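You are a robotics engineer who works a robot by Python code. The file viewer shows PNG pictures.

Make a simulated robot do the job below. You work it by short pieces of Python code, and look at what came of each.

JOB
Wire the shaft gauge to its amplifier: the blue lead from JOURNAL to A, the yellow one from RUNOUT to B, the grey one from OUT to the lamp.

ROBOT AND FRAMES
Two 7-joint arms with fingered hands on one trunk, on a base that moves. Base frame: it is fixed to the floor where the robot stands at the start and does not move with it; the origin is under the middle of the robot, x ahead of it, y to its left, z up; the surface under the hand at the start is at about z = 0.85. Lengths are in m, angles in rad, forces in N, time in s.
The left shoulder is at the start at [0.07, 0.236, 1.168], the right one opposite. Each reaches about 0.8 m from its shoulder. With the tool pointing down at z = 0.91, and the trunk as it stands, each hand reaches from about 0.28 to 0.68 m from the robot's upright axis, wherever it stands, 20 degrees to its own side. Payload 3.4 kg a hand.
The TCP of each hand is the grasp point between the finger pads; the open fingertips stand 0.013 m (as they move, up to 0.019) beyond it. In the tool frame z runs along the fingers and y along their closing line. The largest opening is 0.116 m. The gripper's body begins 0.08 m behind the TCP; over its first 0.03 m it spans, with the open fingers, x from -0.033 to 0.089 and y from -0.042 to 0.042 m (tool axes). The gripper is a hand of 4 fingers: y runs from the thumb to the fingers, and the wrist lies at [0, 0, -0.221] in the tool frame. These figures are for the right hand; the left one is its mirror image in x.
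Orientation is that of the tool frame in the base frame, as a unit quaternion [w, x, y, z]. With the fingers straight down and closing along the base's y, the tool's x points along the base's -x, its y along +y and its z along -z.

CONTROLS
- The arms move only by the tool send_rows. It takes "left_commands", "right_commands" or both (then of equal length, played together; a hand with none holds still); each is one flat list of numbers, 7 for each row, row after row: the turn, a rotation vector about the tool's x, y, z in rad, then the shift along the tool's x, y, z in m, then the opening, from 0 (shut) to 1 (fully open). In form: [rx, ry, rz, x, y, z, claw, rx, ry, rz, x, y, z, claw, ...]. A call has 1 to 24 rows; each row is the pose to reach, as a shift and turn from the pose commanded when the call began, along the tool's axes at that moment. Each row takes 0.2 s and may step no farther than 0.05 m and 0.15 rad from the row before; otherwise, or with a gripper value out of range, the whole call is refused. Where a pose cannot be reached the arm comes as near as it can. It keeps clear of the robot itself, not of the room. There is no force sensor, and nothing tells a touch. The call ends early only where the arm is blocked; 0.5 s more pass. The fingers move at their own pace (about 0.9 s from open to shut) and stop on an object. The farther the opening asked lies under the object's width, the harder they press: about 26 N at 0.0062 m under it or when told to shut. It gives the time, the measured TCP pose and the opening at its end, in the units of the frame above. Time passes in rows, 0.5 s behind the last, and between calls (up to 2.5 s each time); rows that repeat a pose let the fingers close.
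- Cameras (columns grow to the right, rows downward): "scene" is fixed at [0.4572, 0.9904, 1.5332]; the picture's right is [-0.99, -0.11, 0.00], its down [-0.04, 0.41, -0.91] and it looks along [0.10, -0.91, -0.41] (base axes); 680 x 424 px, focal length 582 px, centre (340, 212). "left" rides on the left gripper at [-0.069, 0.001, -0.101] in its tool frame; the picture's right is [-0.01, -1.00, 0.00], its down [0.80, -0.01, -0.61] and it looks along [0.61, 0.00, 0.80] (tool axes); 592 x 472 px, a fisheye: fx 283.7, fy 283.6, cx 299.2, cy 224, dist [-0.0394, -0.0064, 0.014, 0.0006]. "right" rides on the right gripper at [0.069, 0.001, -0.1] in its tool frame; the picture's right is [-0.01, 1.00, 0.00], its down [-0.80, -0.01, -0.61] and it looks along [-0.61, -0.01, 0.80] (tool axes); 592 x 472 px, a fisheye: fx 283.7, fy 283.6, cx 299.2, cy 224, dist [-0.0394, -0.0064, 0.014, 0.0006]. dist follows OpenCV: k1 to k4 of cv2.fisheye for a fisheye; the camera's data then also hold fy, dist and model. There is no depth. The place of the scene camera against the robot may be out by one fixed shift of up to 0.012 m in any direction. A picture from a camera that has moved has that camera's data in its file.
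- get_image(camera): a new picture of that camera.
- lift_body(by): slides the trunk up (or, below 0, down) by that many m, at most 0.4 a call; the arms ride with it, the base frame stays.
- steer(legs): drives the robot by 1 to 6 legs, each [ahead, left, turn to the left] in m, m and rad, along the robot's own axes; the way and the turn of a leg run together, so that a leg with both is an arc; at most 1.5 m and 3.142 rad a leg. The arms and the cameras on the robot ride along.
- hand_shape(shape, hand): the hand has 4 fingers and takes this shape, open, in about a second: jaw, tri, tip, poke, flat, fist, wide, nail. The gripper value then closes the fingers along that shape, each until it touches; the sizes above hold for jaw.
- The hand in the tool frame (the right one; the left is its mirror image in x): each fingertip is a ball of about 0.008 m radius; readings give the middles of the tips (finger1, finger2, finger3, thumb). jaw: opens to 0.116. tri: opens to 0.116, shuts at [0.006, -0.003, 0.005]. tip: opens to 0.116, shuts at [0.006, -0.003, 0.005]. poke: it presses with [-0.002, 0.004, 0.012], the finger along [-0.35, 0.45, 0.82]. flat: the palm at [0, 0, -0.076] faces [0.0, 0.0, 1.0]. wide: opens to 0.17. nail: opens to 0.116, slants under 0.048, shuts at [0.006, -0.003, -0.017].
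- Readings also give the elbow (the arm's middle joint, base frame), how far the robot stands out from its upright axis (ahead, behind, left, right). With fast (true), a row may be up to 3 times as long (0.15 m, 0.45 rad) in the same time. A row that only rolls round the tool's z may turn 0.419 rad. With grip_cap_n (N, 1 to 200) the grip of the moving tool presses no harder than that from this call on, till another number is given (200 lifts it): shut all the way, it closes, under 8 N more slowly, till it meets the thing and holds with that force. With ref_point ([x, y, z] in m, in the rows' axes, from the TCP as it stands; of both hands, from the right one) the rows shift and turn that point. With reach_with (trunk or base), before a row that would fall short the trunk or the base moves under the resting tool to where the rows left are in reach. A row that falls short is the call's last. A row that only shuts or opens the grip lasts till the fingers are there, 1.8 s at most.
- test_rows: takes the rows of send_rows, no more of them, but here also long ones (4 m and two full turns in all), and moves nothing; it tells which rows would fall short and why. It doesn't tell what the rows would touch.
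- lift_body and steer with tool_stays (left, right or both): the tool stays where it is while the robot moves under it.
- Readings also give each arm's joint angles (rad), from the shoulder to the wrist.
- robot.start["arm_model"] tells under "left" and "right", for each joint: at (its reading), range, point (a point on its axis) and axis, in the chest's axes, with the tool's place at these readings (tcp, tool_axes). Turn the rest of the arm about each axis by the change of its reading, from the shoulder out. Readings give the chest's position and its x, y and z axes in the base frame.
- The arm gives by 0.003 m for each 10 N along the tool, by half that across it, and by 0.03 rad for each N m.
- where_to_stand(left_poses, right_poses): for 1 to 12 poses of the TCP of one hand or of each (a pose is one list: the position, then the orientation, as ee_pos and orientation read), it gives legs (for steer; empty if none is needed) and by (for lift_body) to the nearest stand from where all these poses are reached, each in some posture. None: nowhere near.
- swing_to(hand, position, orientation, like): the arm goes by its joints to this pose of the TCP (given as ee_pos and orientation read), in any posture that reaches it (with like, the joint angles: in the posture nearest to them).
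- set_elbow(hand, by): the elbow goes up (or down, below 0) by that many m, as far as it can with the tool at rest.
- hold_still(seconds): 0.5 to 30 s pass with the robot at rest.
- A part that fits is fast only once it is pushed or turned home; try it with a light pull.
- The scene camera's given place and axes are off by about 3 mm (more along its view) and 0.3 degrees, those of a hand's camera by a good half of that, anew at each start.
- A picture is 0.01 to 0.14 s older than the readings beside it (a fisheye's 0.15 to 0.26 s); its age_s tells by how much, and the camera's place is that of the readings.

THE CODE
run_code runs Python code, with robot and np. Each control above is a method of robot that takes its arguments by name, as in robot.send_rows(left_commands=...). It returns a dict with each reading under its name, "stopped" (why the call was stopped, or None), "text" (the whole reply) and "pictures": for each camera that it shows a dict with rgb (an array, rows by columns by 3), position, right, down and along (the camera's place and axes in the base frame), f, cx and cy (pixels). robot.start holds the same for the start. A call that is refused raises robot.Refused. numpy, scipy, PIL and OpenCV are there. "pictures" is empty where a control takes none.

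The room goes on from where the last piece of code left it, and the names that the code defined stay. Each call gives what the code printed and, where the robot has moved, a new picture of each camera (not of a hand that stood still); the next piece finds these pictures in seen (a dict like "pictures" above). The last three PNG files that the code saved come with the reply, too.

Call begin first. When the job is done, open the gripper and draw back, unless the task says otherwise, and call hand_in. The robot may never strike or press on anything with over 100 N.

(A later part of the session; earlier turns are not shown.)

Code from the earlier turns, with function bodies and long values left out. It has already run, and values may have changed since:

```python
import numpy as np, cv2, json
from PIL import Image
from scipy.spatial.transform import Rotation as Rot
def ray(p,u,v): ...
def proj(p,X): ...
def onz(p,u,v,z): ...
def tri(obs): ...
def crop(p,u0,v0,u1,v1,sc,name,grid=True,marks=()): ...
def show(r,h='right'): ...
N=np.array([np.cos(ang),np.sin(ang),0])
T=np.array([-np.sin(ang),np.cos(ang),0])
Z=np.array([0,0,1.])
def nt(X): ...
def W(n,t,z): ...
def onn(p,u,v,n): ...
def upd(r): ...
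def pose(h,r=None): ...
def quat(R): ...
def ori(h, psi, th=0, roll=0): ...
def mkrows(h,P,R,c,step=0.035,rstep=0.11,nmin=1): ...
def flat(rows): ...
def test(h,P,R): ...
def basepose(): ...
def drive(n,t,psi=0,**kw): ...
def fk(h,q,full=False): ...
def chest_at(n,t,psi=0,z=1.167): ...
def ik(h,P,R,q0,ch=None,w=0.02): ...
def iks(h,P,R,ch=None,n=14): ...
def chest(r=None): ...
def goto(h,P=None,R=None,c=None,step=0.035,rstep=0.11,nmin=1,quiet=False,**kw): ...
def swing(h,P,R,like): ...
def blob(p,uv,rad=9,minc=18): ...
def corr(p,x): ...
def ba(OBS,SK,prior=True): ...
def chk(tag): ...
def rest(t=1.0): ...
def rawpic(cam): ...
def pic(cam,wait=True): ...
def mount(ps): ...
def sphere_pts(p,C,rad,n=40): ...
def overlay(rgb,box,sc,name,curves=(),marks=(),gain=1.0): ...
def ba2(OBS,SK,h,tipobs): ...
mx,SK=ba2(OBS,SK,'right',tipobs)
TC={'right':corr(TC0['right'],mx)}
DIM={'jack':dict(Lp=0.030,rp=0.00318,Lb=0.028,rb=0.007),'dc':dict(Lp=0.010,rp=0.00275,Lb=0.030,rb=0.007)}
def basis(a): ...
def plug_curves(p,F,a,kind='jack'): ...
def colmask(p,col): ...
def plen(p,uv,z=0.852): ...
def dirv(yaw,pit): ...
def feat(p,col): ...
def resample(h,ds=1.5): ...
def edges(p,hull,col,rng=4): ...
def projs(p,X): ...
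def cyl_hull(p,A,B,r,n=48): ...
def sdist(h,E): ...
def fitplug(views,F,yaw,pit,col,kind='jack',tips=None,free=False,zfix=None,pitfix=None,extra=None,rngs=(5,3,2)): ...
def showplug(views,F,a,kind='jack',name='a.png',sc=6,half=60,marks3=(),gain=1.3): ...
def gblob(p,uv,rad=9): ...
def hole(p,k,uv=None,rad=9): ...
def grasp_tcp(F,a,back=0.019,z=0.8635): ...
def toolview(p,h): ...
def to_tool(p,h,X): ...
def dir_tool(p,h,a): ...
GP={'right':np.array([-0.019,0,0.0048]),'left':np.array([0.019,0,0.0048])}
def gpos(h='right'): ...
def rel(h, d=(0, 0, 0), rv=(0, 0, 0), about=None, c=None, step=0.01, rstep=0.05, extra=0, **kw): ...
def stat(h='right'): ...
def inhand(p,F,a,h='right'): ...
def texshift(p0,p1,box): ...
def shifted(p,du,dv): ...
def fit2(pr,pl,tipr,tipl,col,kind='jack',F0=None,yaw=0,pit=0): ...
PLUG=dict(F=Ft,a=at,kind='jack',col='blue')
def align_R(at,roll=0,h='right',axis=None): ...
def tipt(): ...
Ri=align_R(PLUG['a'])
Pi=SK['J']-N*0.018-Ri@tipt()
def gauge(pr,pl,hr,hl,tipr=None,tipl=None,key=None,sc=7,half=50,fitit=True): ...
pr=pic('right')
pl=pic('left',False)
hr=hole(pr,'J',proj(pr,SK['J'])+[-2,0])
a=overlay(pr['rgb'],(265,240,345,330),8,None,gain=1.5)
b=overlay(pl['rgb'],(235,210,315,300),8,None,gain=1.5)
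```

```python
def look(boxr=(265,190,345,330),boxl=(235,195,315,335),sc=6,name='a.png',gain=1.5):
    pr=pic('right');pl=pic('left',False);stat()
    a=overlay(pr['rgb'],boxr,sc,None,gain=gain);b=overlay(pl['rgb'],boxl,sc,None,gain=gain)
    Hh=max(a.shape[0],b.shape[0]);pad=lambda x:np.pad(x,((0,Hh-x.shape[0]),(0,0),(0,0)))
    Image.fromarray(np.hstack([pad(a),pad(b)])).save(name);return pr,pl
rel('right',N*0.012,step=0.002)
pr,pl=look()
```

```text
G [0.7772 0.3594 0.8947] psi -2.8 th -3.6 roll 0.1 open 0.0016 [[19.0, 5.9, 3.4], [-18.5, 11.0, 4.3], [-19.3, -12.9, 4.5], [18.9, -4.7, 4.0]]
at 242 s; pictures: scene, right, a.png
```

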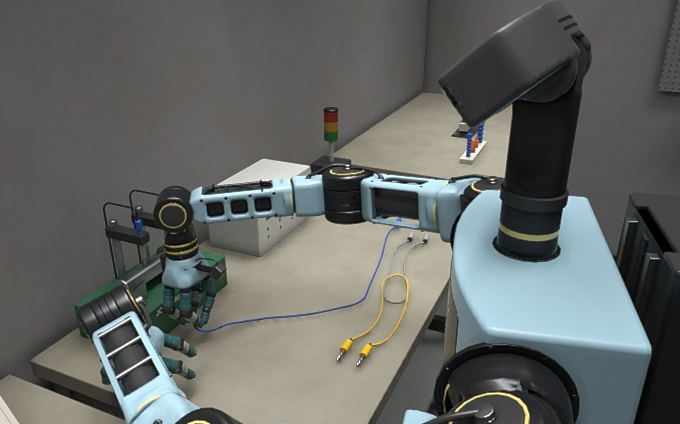

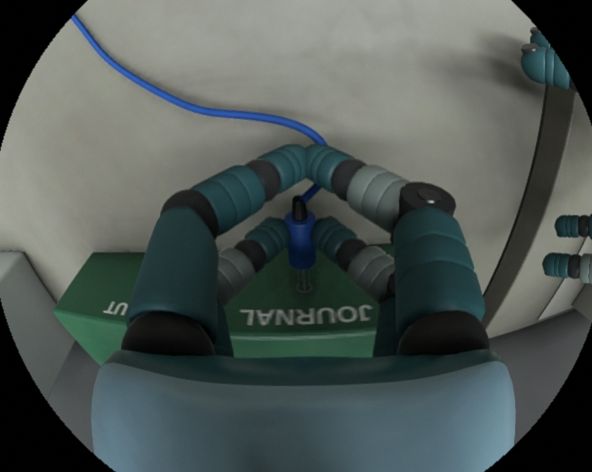

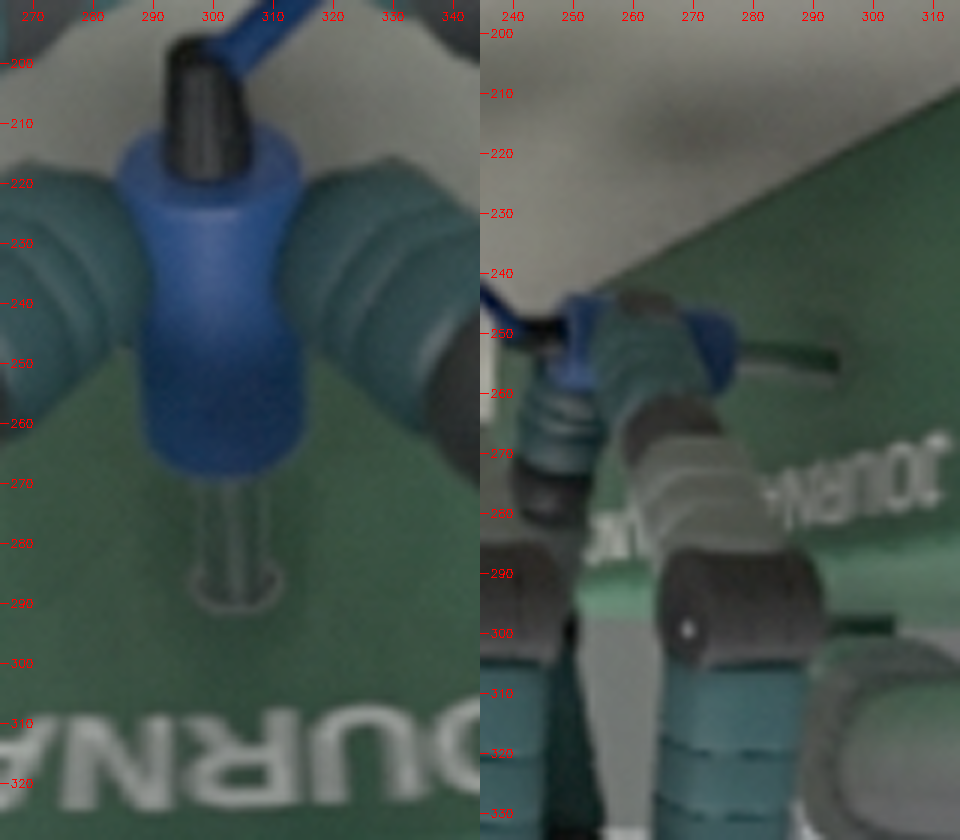

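```python
rel('right',c=0.0,extra=2,grip_cap_n=26)
rel('right',N*0.012,step=0.002)
pr,pl=look()
```

```text
G [0.7879 0.3601 0.8941] psi -2.9 th -3.9 roll 0.1 open 0.0017 [[19.0, 5.9, 3.4], [-19.6, 10.8, 4.1], [-19.0, -11.4, 3.9], [18.4, -3.0, 2.8]]
at 245 s; pictures: scene, right, a.png
```

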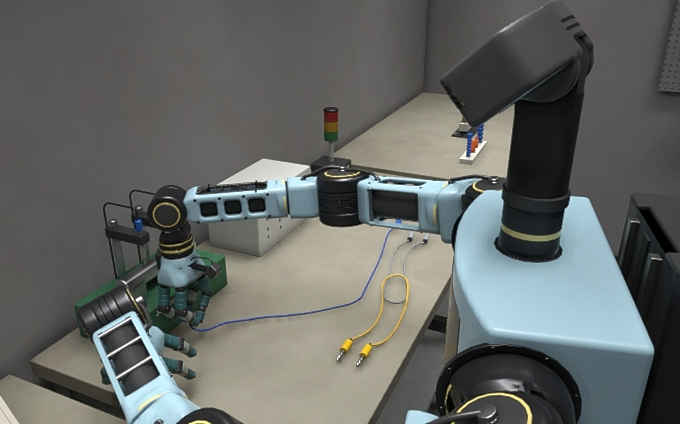

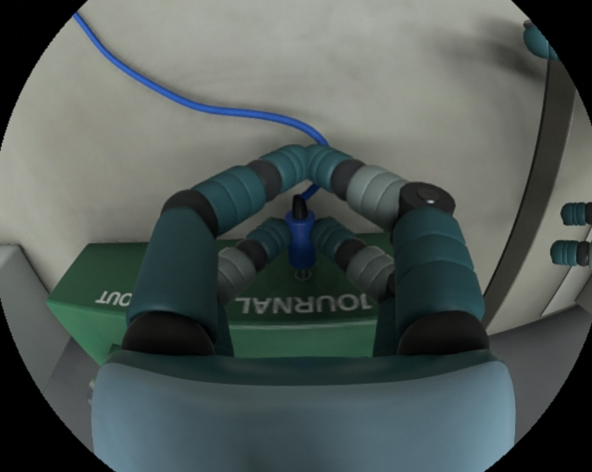

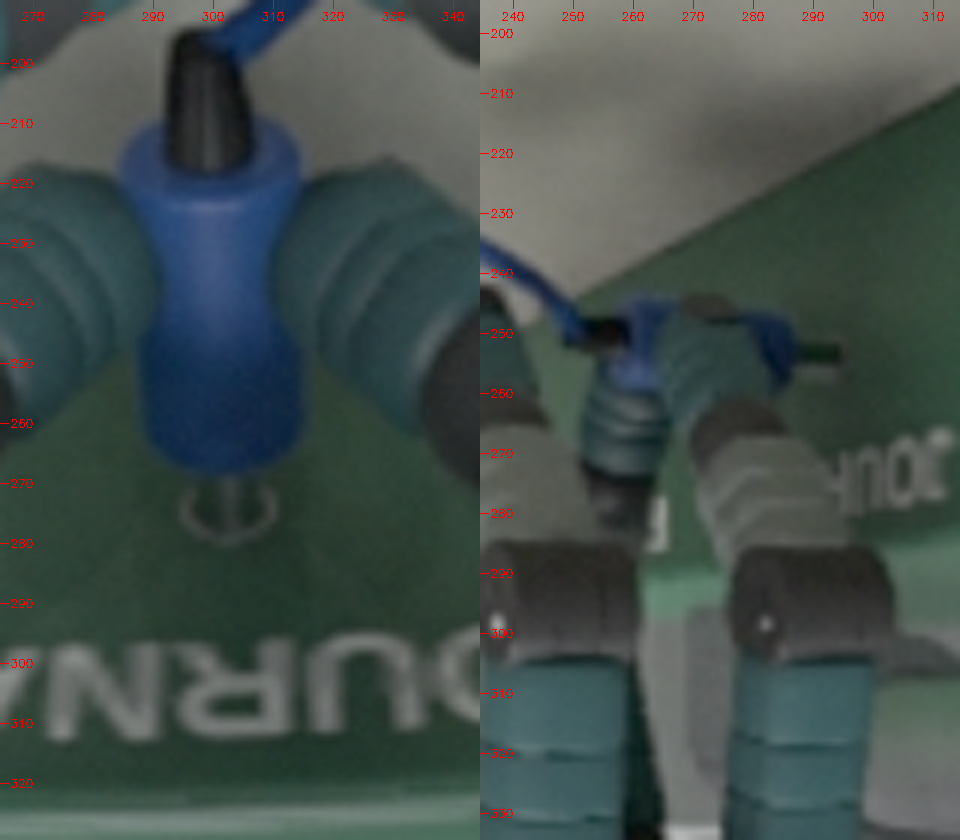

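```python
pl_ref=pl
rel('right',N*0.006,step=0.002)
pr,pl=look(name='a.png');print('gauge shift',texshift(pl_ref,pl,(320,185,400,300)))
rel('right',N*0.006,step=0.002)
pr,pl=look(name='b.png');print('gauge shift',texshift(pl_ref,pl,(320,185,400,300)))
```

```text
G [0.7949 0.3612 0.8932] psi -2.8 th -4.0 roll 0.2 open 0.0016 [[19.0, 5.9, 3.4], [-19.6, 10.8, 4.1], [-18.5, -11.5, 4.0], [18.4, -3.0, 2.8]]
gauge shift [-0.03 -0.04]
G [0.7992 0.3607 0.8942] psi -2.8 th -4.0 roll 0.2 open 0.0016 [[19.0, 5.9, 3.4], [-19.6, 10.8, 4.1], [-18.8, -12.5, 3.8], [18.4, -3.0, 2.8]]
gauge shift [ 0.17 -0.07]
at 249 s; pictures: scene, right, a.png, b.png
```

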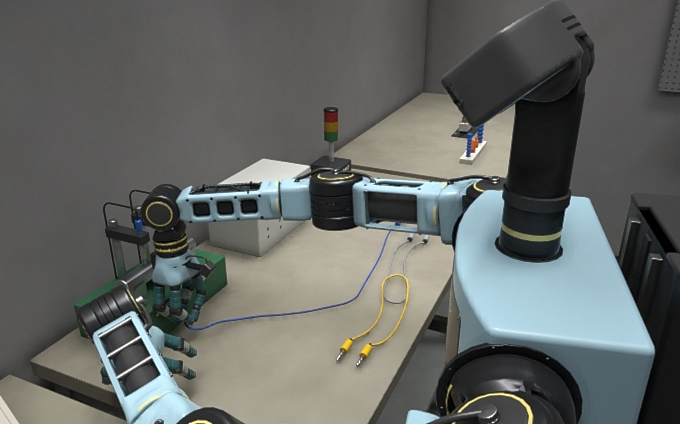

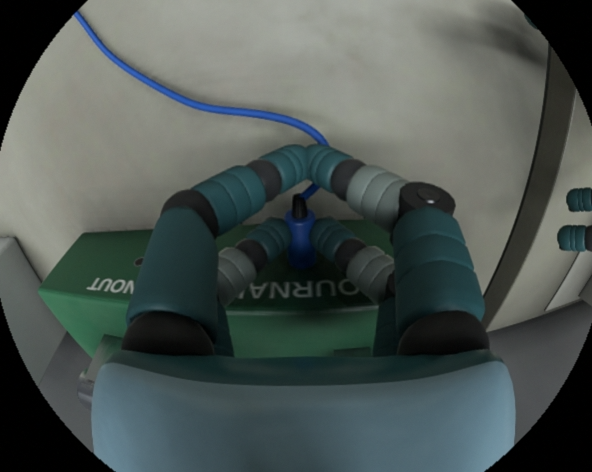

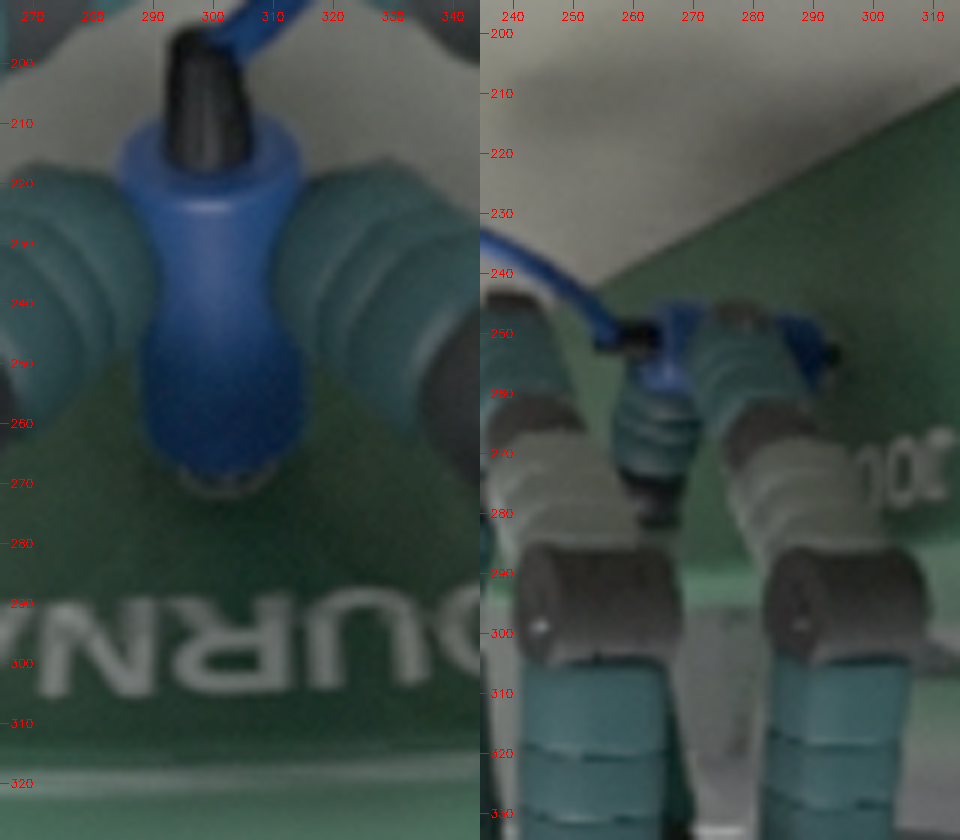

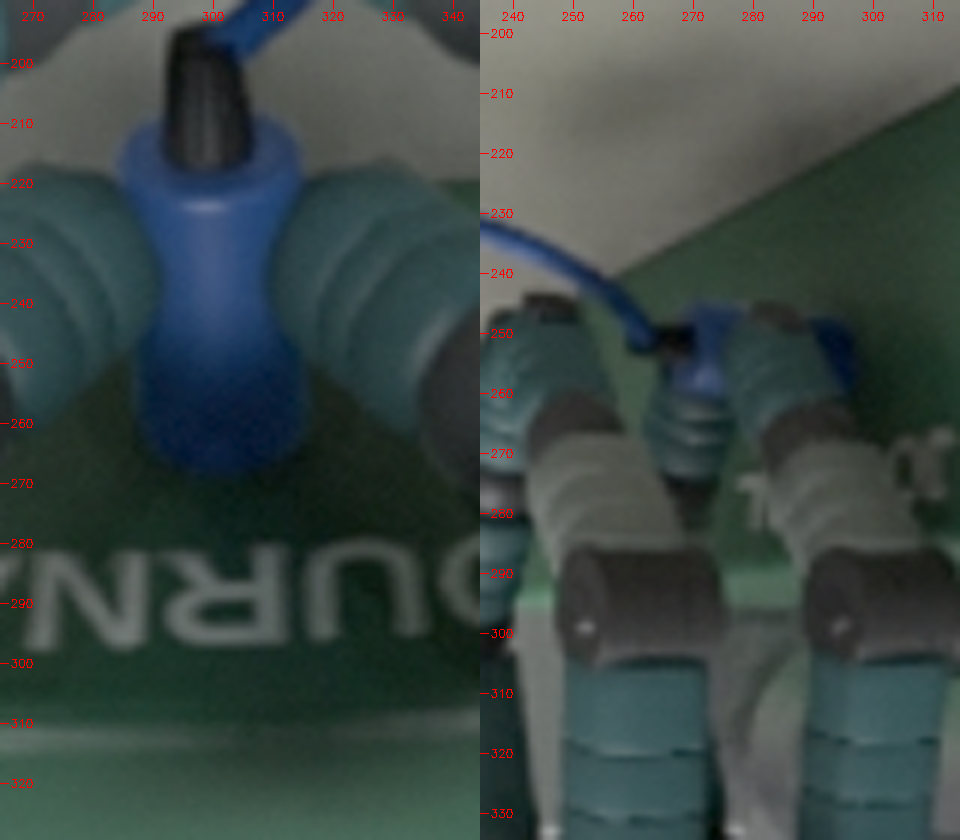

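```python
pl0,pr0=pl,pr
rel('right',N*0.002,step=0.001)
pr,pl=look(name='a.png');print('gauge shift',texshift(pl_ref,pl,(320,185,400,300)),'hand in left',texshift(pl0,pl,(245,280,320,335)),'plug rear in left',texshift(pl0,pl,(258,242,276,256)),'text in right',texshift(pr0,pr,(250,275,350,305)),'plug in right',texshift(pr0,pr,(285,190,315,225)))
```

```text
G [0.8    0.3598 0.8933] psi -3.0 th -4.1 roll -0.1 open 0.0016 [[19.0, 5.9, 3.4], [-19.6, 10.8, 4.1], [-18.8, -12.5, 3.8], [18.4, -3.0, 2.8]]
gauge shift [ 0.46 -0.32] hand in left [ 1.07 -0.25] plug rear in left [ 0.7  -0.07] text in right [-0.05 -0.8 ] plug in right [-0.16 -0.46]
at 251 s; pictures: scene, a.png
```

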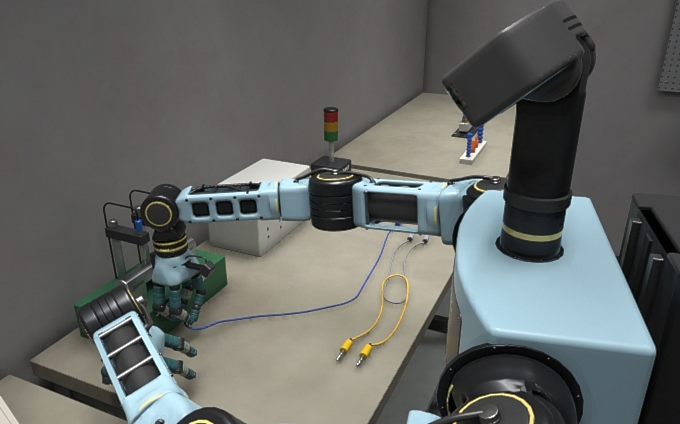

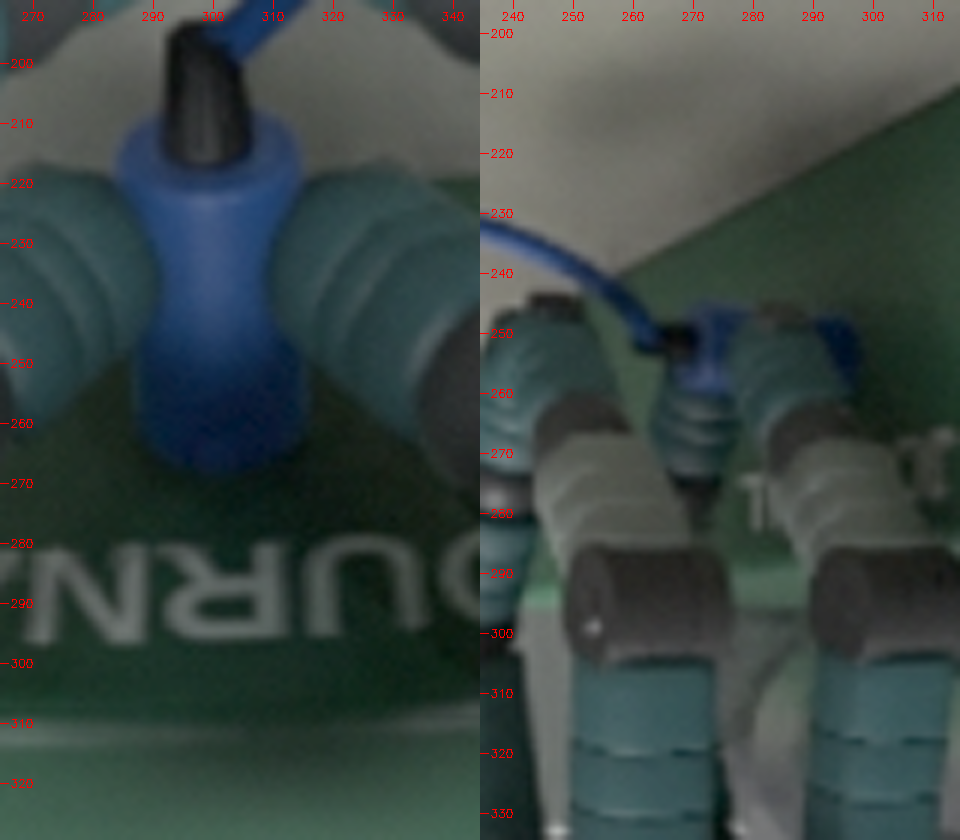

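```python
rel('right',-N*0.002,step=0.001)
rel('right',c=0.0,extra=3,grip_cap_n=1.5)
pr0,pl0=look(name='a.png')
rel('right',-N*0.003,step=0.001)
pr,pl=look(name='b.png');print('gauge shift',texshift(pl0,pl,(320,185,400,300)),'hand in left',texshift(pl0,pl,(245,280,320,335)),'plug rear in left',texshift(pl0,pl,(258,242,276,256)),'text in right',texshift(pr0,pr,(250,275,350,305)),'plug in right',texshift(pr0,pr,(285,190,315,225)))
```

```text
G [0.8019 0.3613 0.8949] psi -2.9 th -3.6 roll 0.1 open 0.0004 [[18.9, 8.4, 4.9], [-19.3, 12.6, 4.7], [-19.2, -15.0, 4.7], [18.9, -5.7, 4.4]]
G [0.8005 0.3602 0.8939] psi -2.9 th -3.6 roll 0.1 open 0.0 [[18.9, 8.4, 4.9], [-19.3, 12.6, 4.7], [-19.2, -15.0, 4.7], [18.9, -5.7, 4.4]]
gauge shift [-0.26  0.23] hand in left [-2.38  0.41] plug rear in left [-0.86  0.13] text in right [0.54 2.45] plug in right [0.52 2.84]
at 256 s; pictures: scene, a.png, b.png
```

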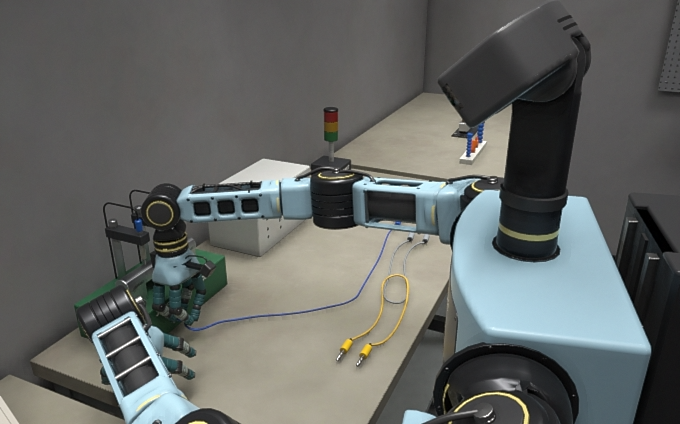

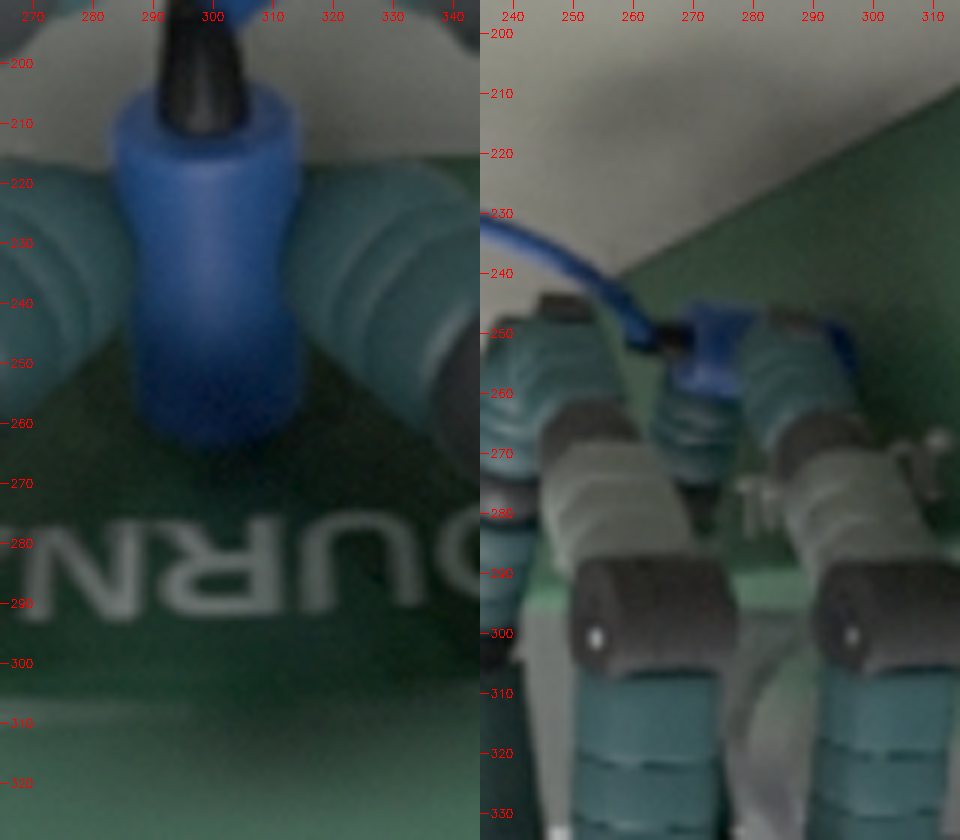

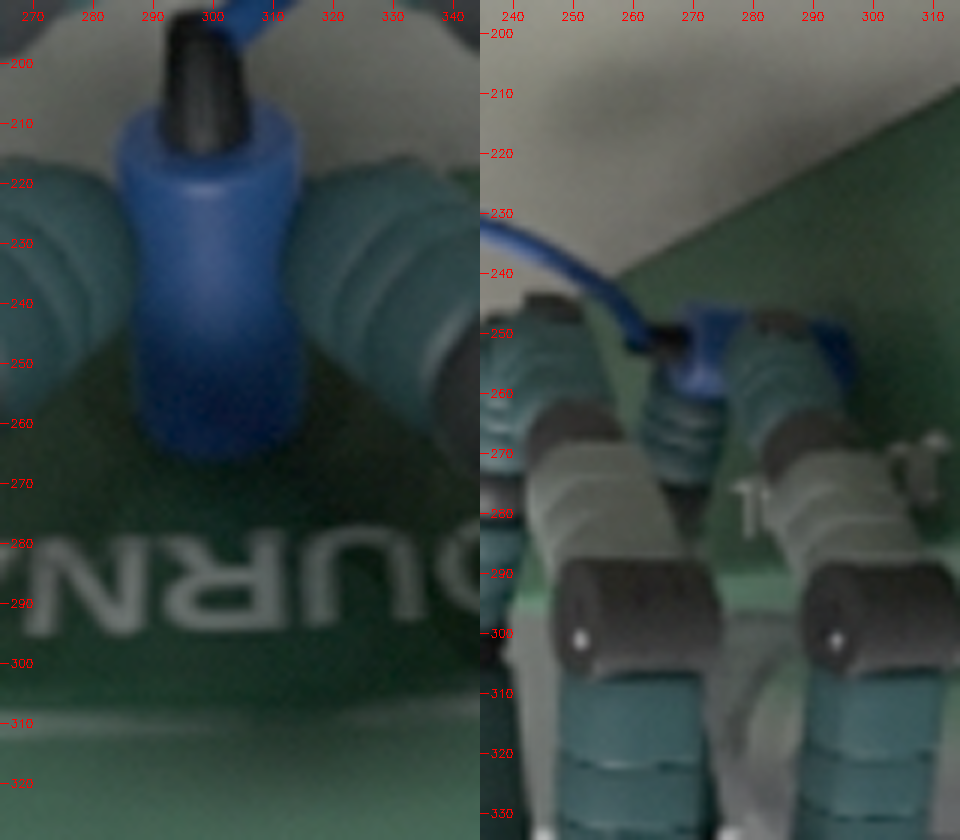

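```python
rel('right',c=0.3,extra=1,grip_cap_n=26)
rel('right',-N*0.01+Z*0.03,step=0.008)
goto('right',W(0.74,0.27,0.96),ori('right',30,10),c=0.9)
pr=pic('right');pl=pic('left',False)
def seat(pl,key,col,kind,hl=None,pr=None,sc=8,half=40,name='a.png'):
    H=SK[key];ims=[]
    for p in ([pl] if pr is None else [pl,pr]):
        if hl is not None and p is pl: p=shifted(p,*(np.array(hl)-proj(p,H)))
        c=proj(p,H-N*0.01).astype(int);u0,v0=c[0]-half,c[1]-half
        ims.append(overlay(p['rgb'],(u0,v0,u0+2*half,v0+2*half),sc,None,plug_curves(p,H,N,kind)[:1],[],1.7))
    Image.fromarray(np.hstack(ims)).save(name)
seat(pl,'J','blue','jack',(292.9,255.1),pr)
```

```text
right at [0.7371 0.2699 0.9601] err mm [-2.9 -0.1  0.1] rot err deg 0.36 open 0.1043 q [ 1.44  1.06 -1.38  1.5   1.48 -1.48 -1.46]
at 261 s; pictures: scene, right, a.png
```

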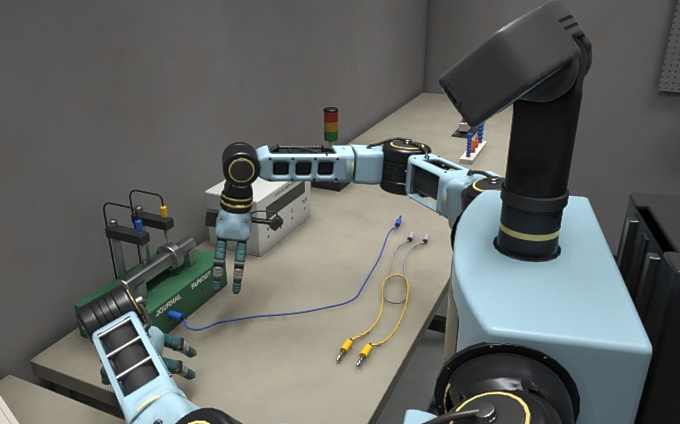

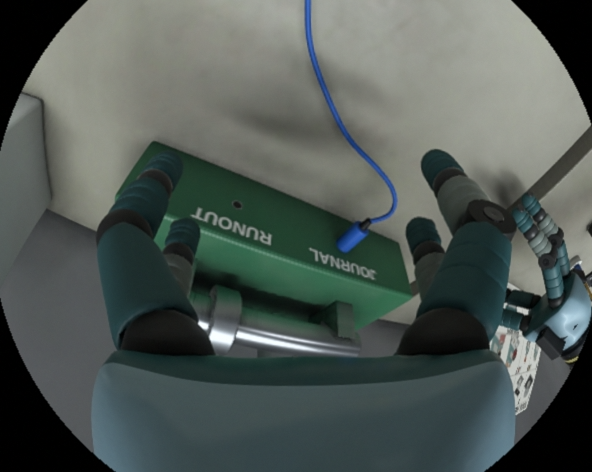

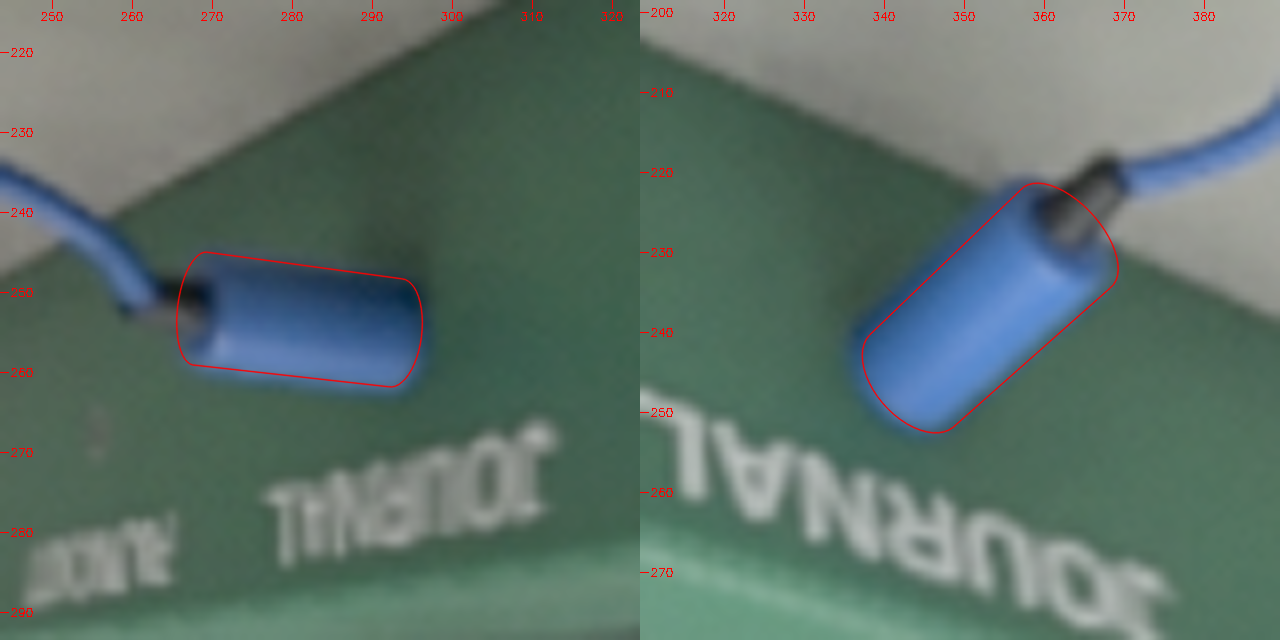

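```python
goto('left',W(0.66,0.56,0.96),ori('left',-55,30),quiet=True)
goto('left',W(0.56,0.60,1.03),ori('left',-50,20))
goto('right',W(0.60,0.16,0.99),ori('right',-40,0))
drive(0.12,0.11,12)
goto('right',W(0.57,-0.255,0.92),ori('right',-80,0),c=0.6)
pr=pic('right');stat()
```

```text
left at [0.5597 0.6009 1.0309] err mm [-0.3  0.9  0.9] rot err deg 0.45 open 0.1161 q [ 1.25  0.47 -1.02  1.92 -1.82  1.68  1.79]
right at [0.6004 0.1605 0.9904] err mm [0.4 0.5 0.4] rot err deg 0.26 open 0.1043 q [ 1.41  1.55 -1.28  1.91  1.61 -1.69 -0.3 ]
base [0.1179 0.1108 0.    ] 12.169351592100194 [0.532, 0.263, 0.41, 0.568]
right at [ 0.5706 -0.2568  0.92  ] err mm [ 0.6 -1.8  0. ] rot err deg 0.27 open 0.0691 q [ 1.26  1.7  -1.39  1.98  1.56 -1.44  0.33]
G [ 0.5739 -0.2753  0.9153] psi -80.1 th -0.1 roll -0.2 open 0.0691 [[19.1, 43.2, 4.8], [-18.3, 42.0, 5.5], [-18.8, -42.4, 5.5], [19.1, -41.8, 5.8]]
at 273 s; pictures: scene, right, left
```

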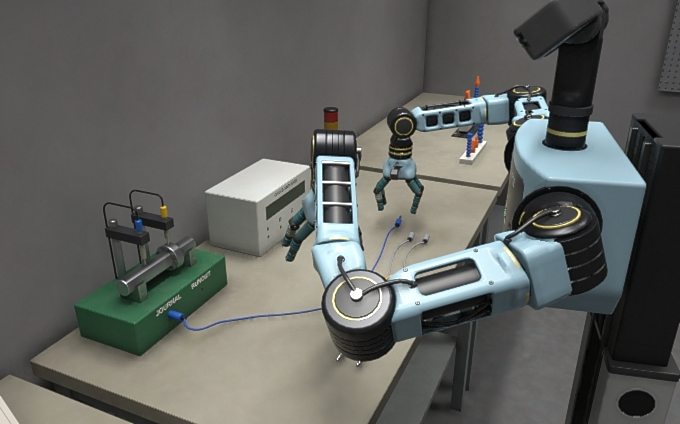

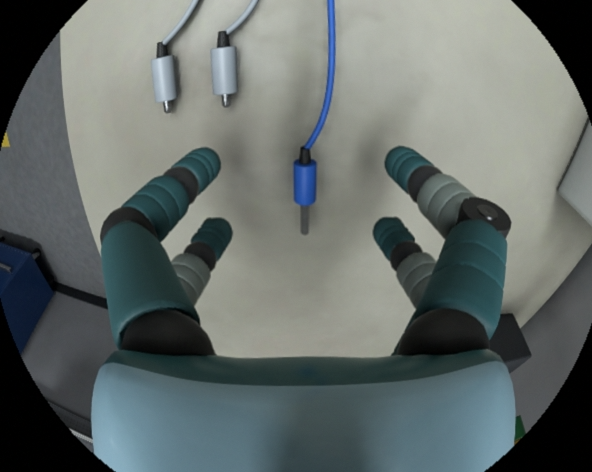

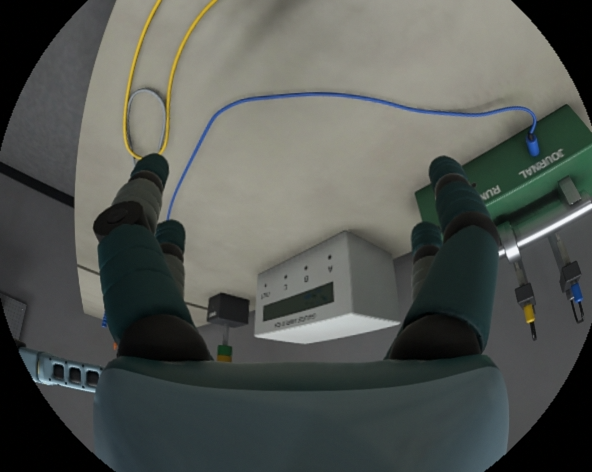

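```python
def pick_align(pr,uv,yaw,col,kind='jack',back=0.019,th=0,zg=0.872,c=0.22,F0=None):
    a=dirv(np.radians(yaw),0)
    if F0 is None: F0=onz(pr,*uv,0.857)+a*DIM[kind]['Lb']/2
    F,a=fitplug([pr],F0,np.radians(yaw),0,col,kind,zfix=0.857,pitfix=0)
    yaw=np.degrees(np.arctan2(a@T,a@N))
    # pinch point now, from the camera of the same picture
    Mc=np.column_stack([pr['right'],pr['down'],pr['along']]);Mt=np.column_stack([TC['right']['right'],TC['right']['down'],TC['right']['along']])
    Rn=Mc@Mt.T;Gn=pr['position']+Rn@(GP['right']-TC['right']['position'])
    Gt=F-a*back;Gt[2]=zg
    rv=Rot.from_matrix(ori('right',yaw,th)@Rn.T).as_rotvec()
    print('move',np.round(nt(Gt-Gn)*1000,1),'turn',np.round(np.degrees(nt(rv)),1))
    return F,a,Gt-Gn,rv
F,a,d,rv=pick_align(pr,(304.7,182),-80,'blue',zg=0.88)
rel('right',d,rv,c=0.24)
pr=pic('right');stat()
F,a,d,rv=pick_align(pr,None,-80,'blue',zg=0.866,F0=F)
rel('right',d,rv,step=0.005)
pr=pic('right');stat()
F,a,d,rv=pick_align(pr,None,-80,'blue',zg=0.859,F0=F)
showplug([pr],F,a,half=90,sc=5)
```

```text
F [ 0.5788 -0.2931  0.857 ] yaw -80.3 pitch -0.0 Lb,rb [0.0275 0.007 ] med res 0.14 [76]
move [  0.6   2.6 -32.9] turn [-0.2 -0.4 -0. ]
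G [ 0.5744 -0.2747  0.882 ] psi -80.2 th 0.1 roll 0.2 open 0.0277 [[18.9, 21.8, 5.6], [-18.8, 21.3, 5.0], [-19.1, -22.4, 4.7], [18.8, -21.2, 5.3]]
F [ 0.5778 -0.2944  0.857 ] yaw -80.2 pitch -0.0 Lb,rb [0.0275 0.007 ] med res 0.26 [86]
move [  0.2   0.5 -16.5] turn [ 0.1  0.2 -0.1]
G [ 0.5739 -0.2731  0.8669] psi -80.2 th 0.1 roll 0.2 open 0.0277 [[18.9, 21.8, 5.6], [-18.8, 21.3, 5.0], [-19.1, -22.4, 4.7], [18.8, -21.2, 5.3]]
F [ 0.5781 -0.293   0.857 ] yaw -80.3 pitch -0.0 Lb,rb [0.0275 0.007 ] med res 0.31 [92]
move [ 0.6 -0.5 -5.9] turn [-0.   0.3 -0.1]
at 278 s; pictures: scene, right, a.png
```

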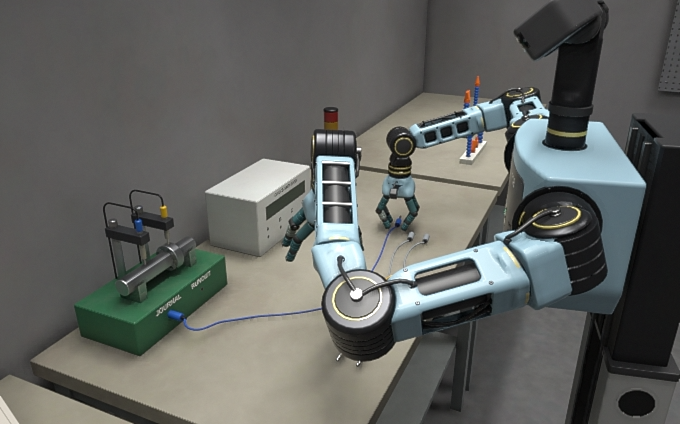

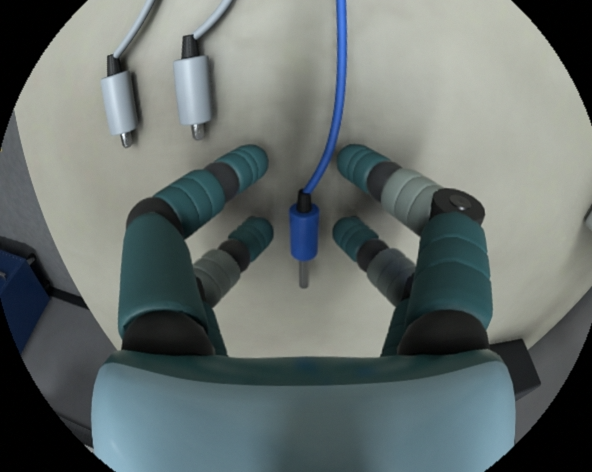

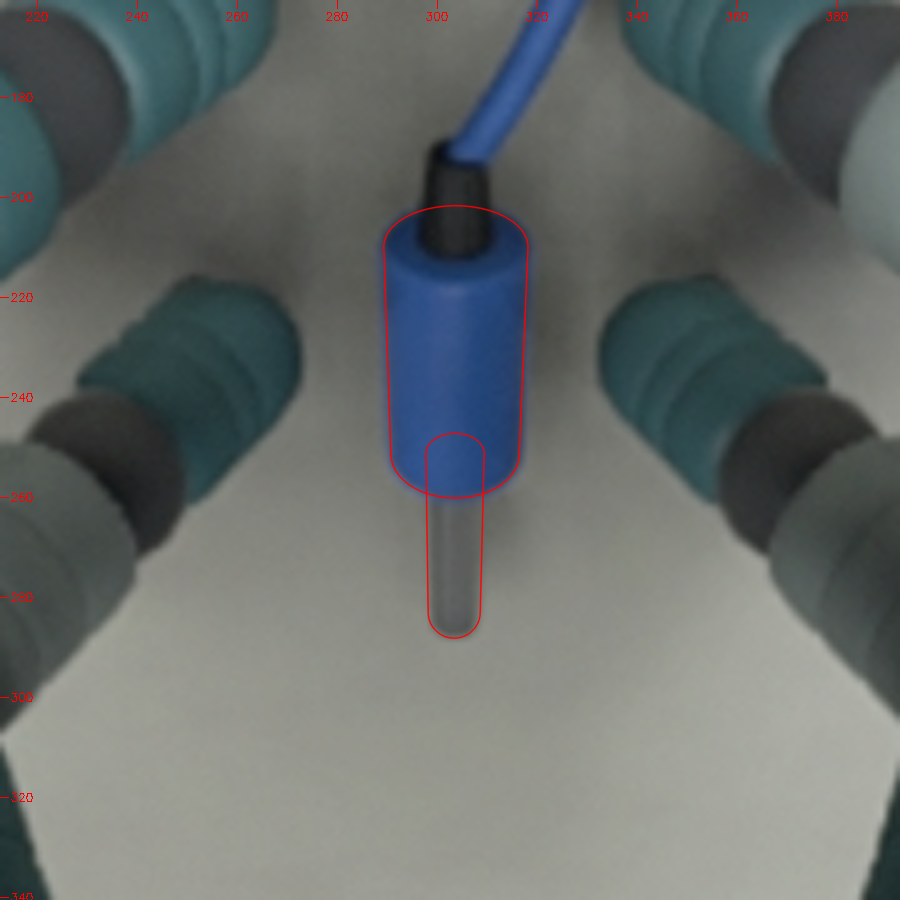

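```python
def touch_down(first=0.004,box=(60,40,220,150),n=5,dxy=(0,0,0)):
    rel('right',np.array(dxy)+[0,0,-first],step=0.002);p0=pic('right')
    for i in range(n):
        rel('right',[0,0,-0.0012]);p1=pic('right');sh=texshift(p0,p1,box);print('  Gz %.4f'%gpos()[2],'shift',sh);p0=p1
        if sh is not None and np.hypot(*sh)<0.6: break
    return p1
pr=touch_down(0.0045,dxy=[d[0]*0.5,d[1]*0.5,0]);stat()
rel('right',c=0.0,extra=4,grip_cap_n=5)
pr=pic('right');stat()
overlay(pr['rgb'],(220,110,400,310),5,'a.png',gain=1.4);0
```

```text
Gz 0.8605 shift [-2.02  0.43]
  Gz 0.8591 shift [-0.58 -0.12]
G [ 0.5751 -0.2726  0.8591] psi -80.2 th 0.1 roll 0.2 open 0.0277 [[18.9, 21.8, 5.6], [-18.8, 21.3, 5.0], [-19.1, -22.4, 4.7], [18.8, -21.2, 5.3]]
G [ 0.5746 -0.2724  0.8605] psi -80.2 th 0.1 roll 0.4 open 0.0002 [[18.8, 8.2, 7.4], [-19.3, 13.3, 4.8], [-19.3, -13.0, 5.5], [19.0, -3.1, 4.4]]
at 286 s; pictures: scene, right, a.png
```

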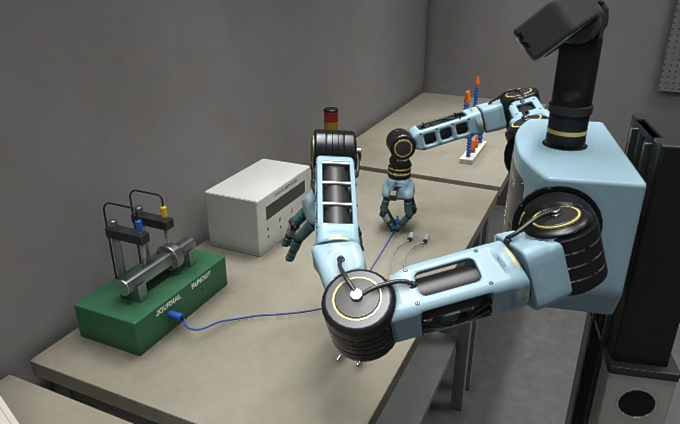

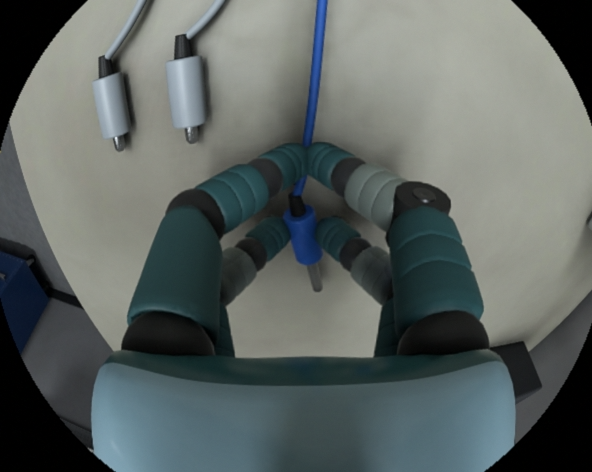

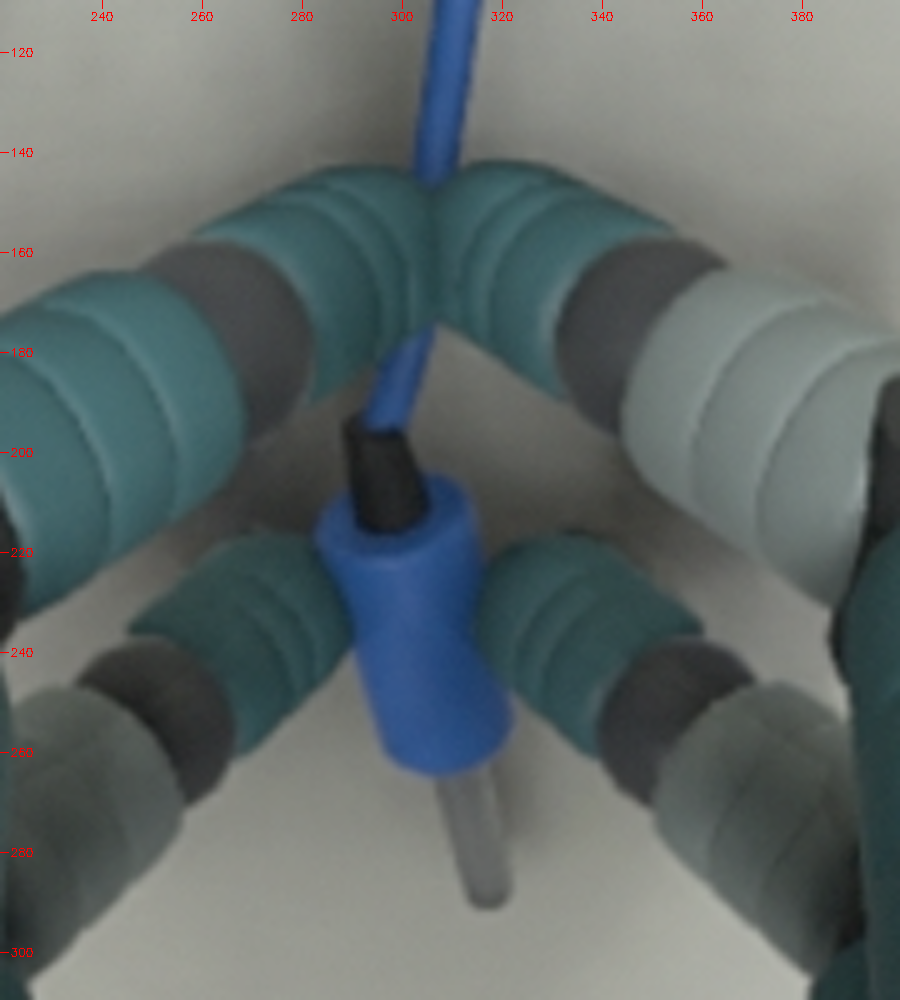

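```python
rel('right',[0,0,0.002]);rel('right',c=0.24,extra=1)
rel('right',[0,0,0.004])
pr=pic('right');stat()
F,a,d,rv=pick_align(pr,(304,232),-70,'blue',zg=0.859)
showplug([pr],F,a,half=100,sc=5)
```

```text
G [ 0.5753 -0.2743  0.8644] psi -80.3 th 0.1 roll 0.2 open 0.0265 [[18.9, 21.7, 4.6], [-19.1, 22.2, 4.4], [-18.9, -22.6, 4.4], [17.8, -21.0, 5.5]]
F [ 0.5796 -0.2902  0.857 ] yaw -68.4 pitch -0.0 Lb,rb [0.0275 0.007 ] med res 0.31 [94]
move [-2.7  1.7 -5. ] turn [ 0.   0.3 12. ]
at 291 s; pictures: scene, right, a.png
```

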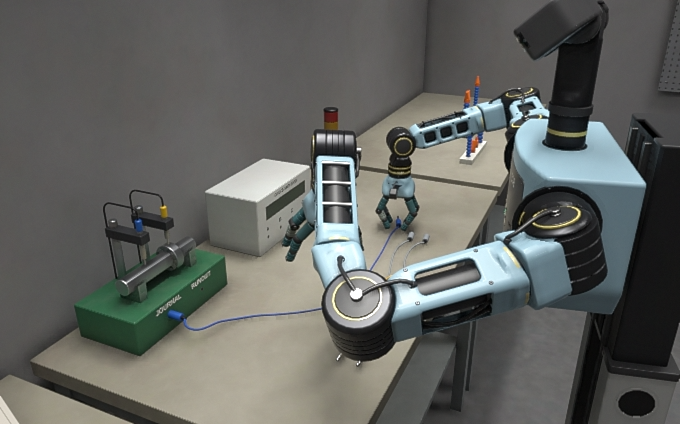

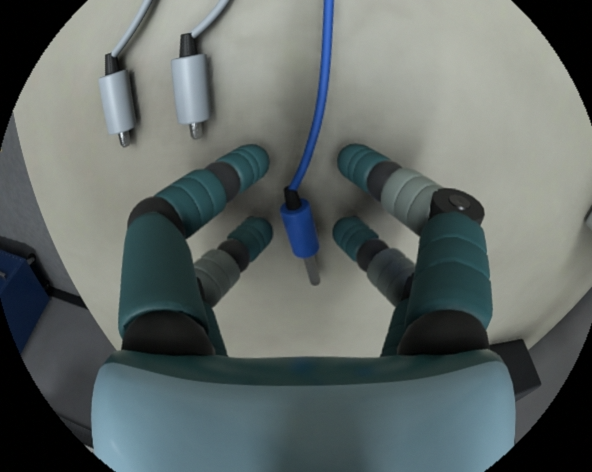

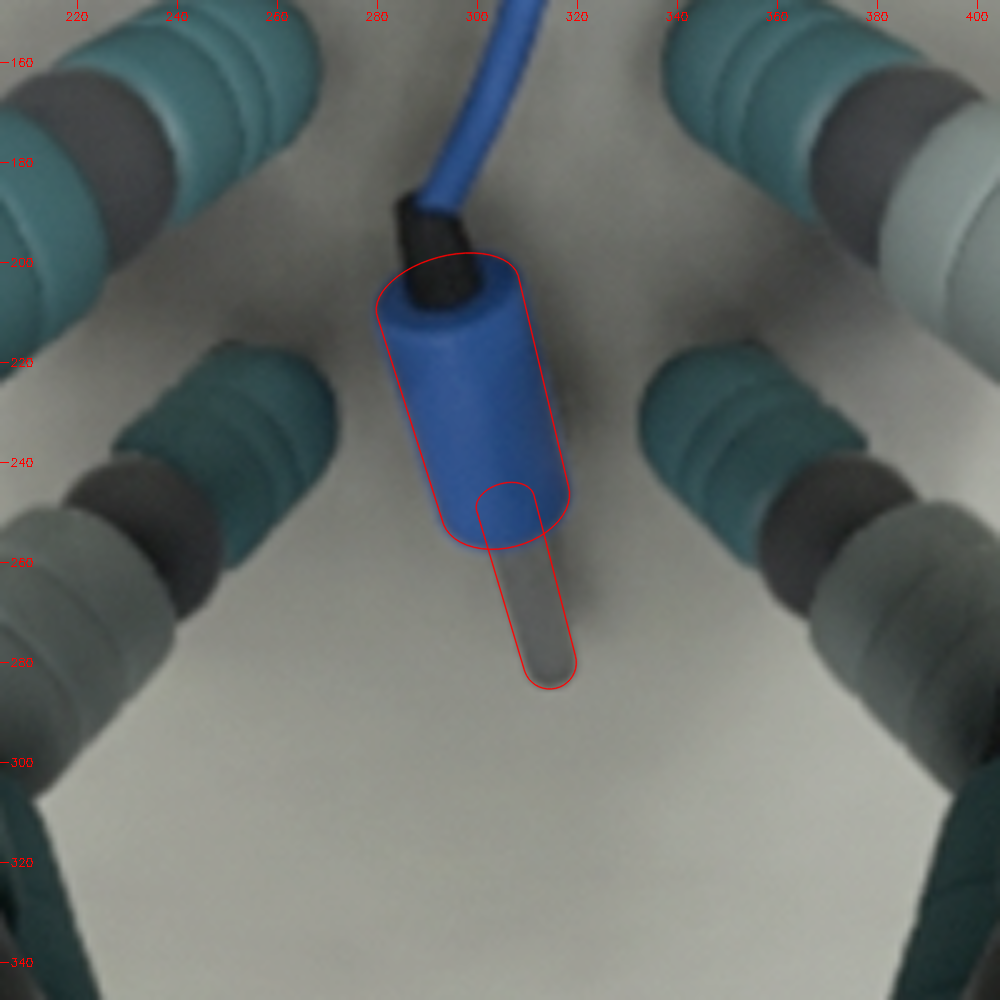

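```python
rel('right',[d[0],d[1],0]-a*0.001,Z*np.radians(5))
pr=touch_down(0.0036);stat()
rel('right',c=0.0,extra=4,grip_cap_n=5)
pa=pic('right');stat()
rel('right',c=0.0,extra=3,grip_cap_n=15)
pb=pic('right');stat()
rel('right',[0,0,0.04],step=0.008)
pr=pic('right');stat()
Image.fromarray(np.hstack([overlay(p['rgb'],(255,120,355,310),5,None,gain=1.4) for p in(pa,pb,pr)])).save('a.png')
```

```text
Gz 0.8602 shift [-0.51 -0.12]
G [ 0.5722 -0.2708  0.8602] psi -75.3 th -0.0 roll 0.2 open 0.0266 [[18.9, 21.7, 4.6], [-19.1, 22.2, 4.4], [-18.9, -22.6, 4.4], [17.8, -21.0, 5.5]]
G [ 0.5722 -0.2692  0.8612] psi -75.3 th -0.0 roll 0.3 open 0.0 [[19.2, 8.7, 7.3], [-18.7, 13.0, 3.8], [-19.0, -12.7, 4.5], [19.3, -5.0, 4.1]]
G [ 0.572  -0.2693  0.8612] psi -75.3 th 0.2 roll 0.2 open 0.0 [[18.1, 7.7, 5.5], [-18.9, 12.0, 4.0], [-18.8, -12.9, 4.6], [19.3, -2.8, 5.3]]
G [ 0.5719 -0.2703  0.9005] psi -75.3 th -0.0 roll 0.2 open 0.0 [[18.7, 8.3, 6.3], [-19.2, 12.5, 4.8], [-18.8, -12.9, 4.6], [19.3, -2.8, 5.3]]
at 303 s; pictures: scene, right, a.png
```

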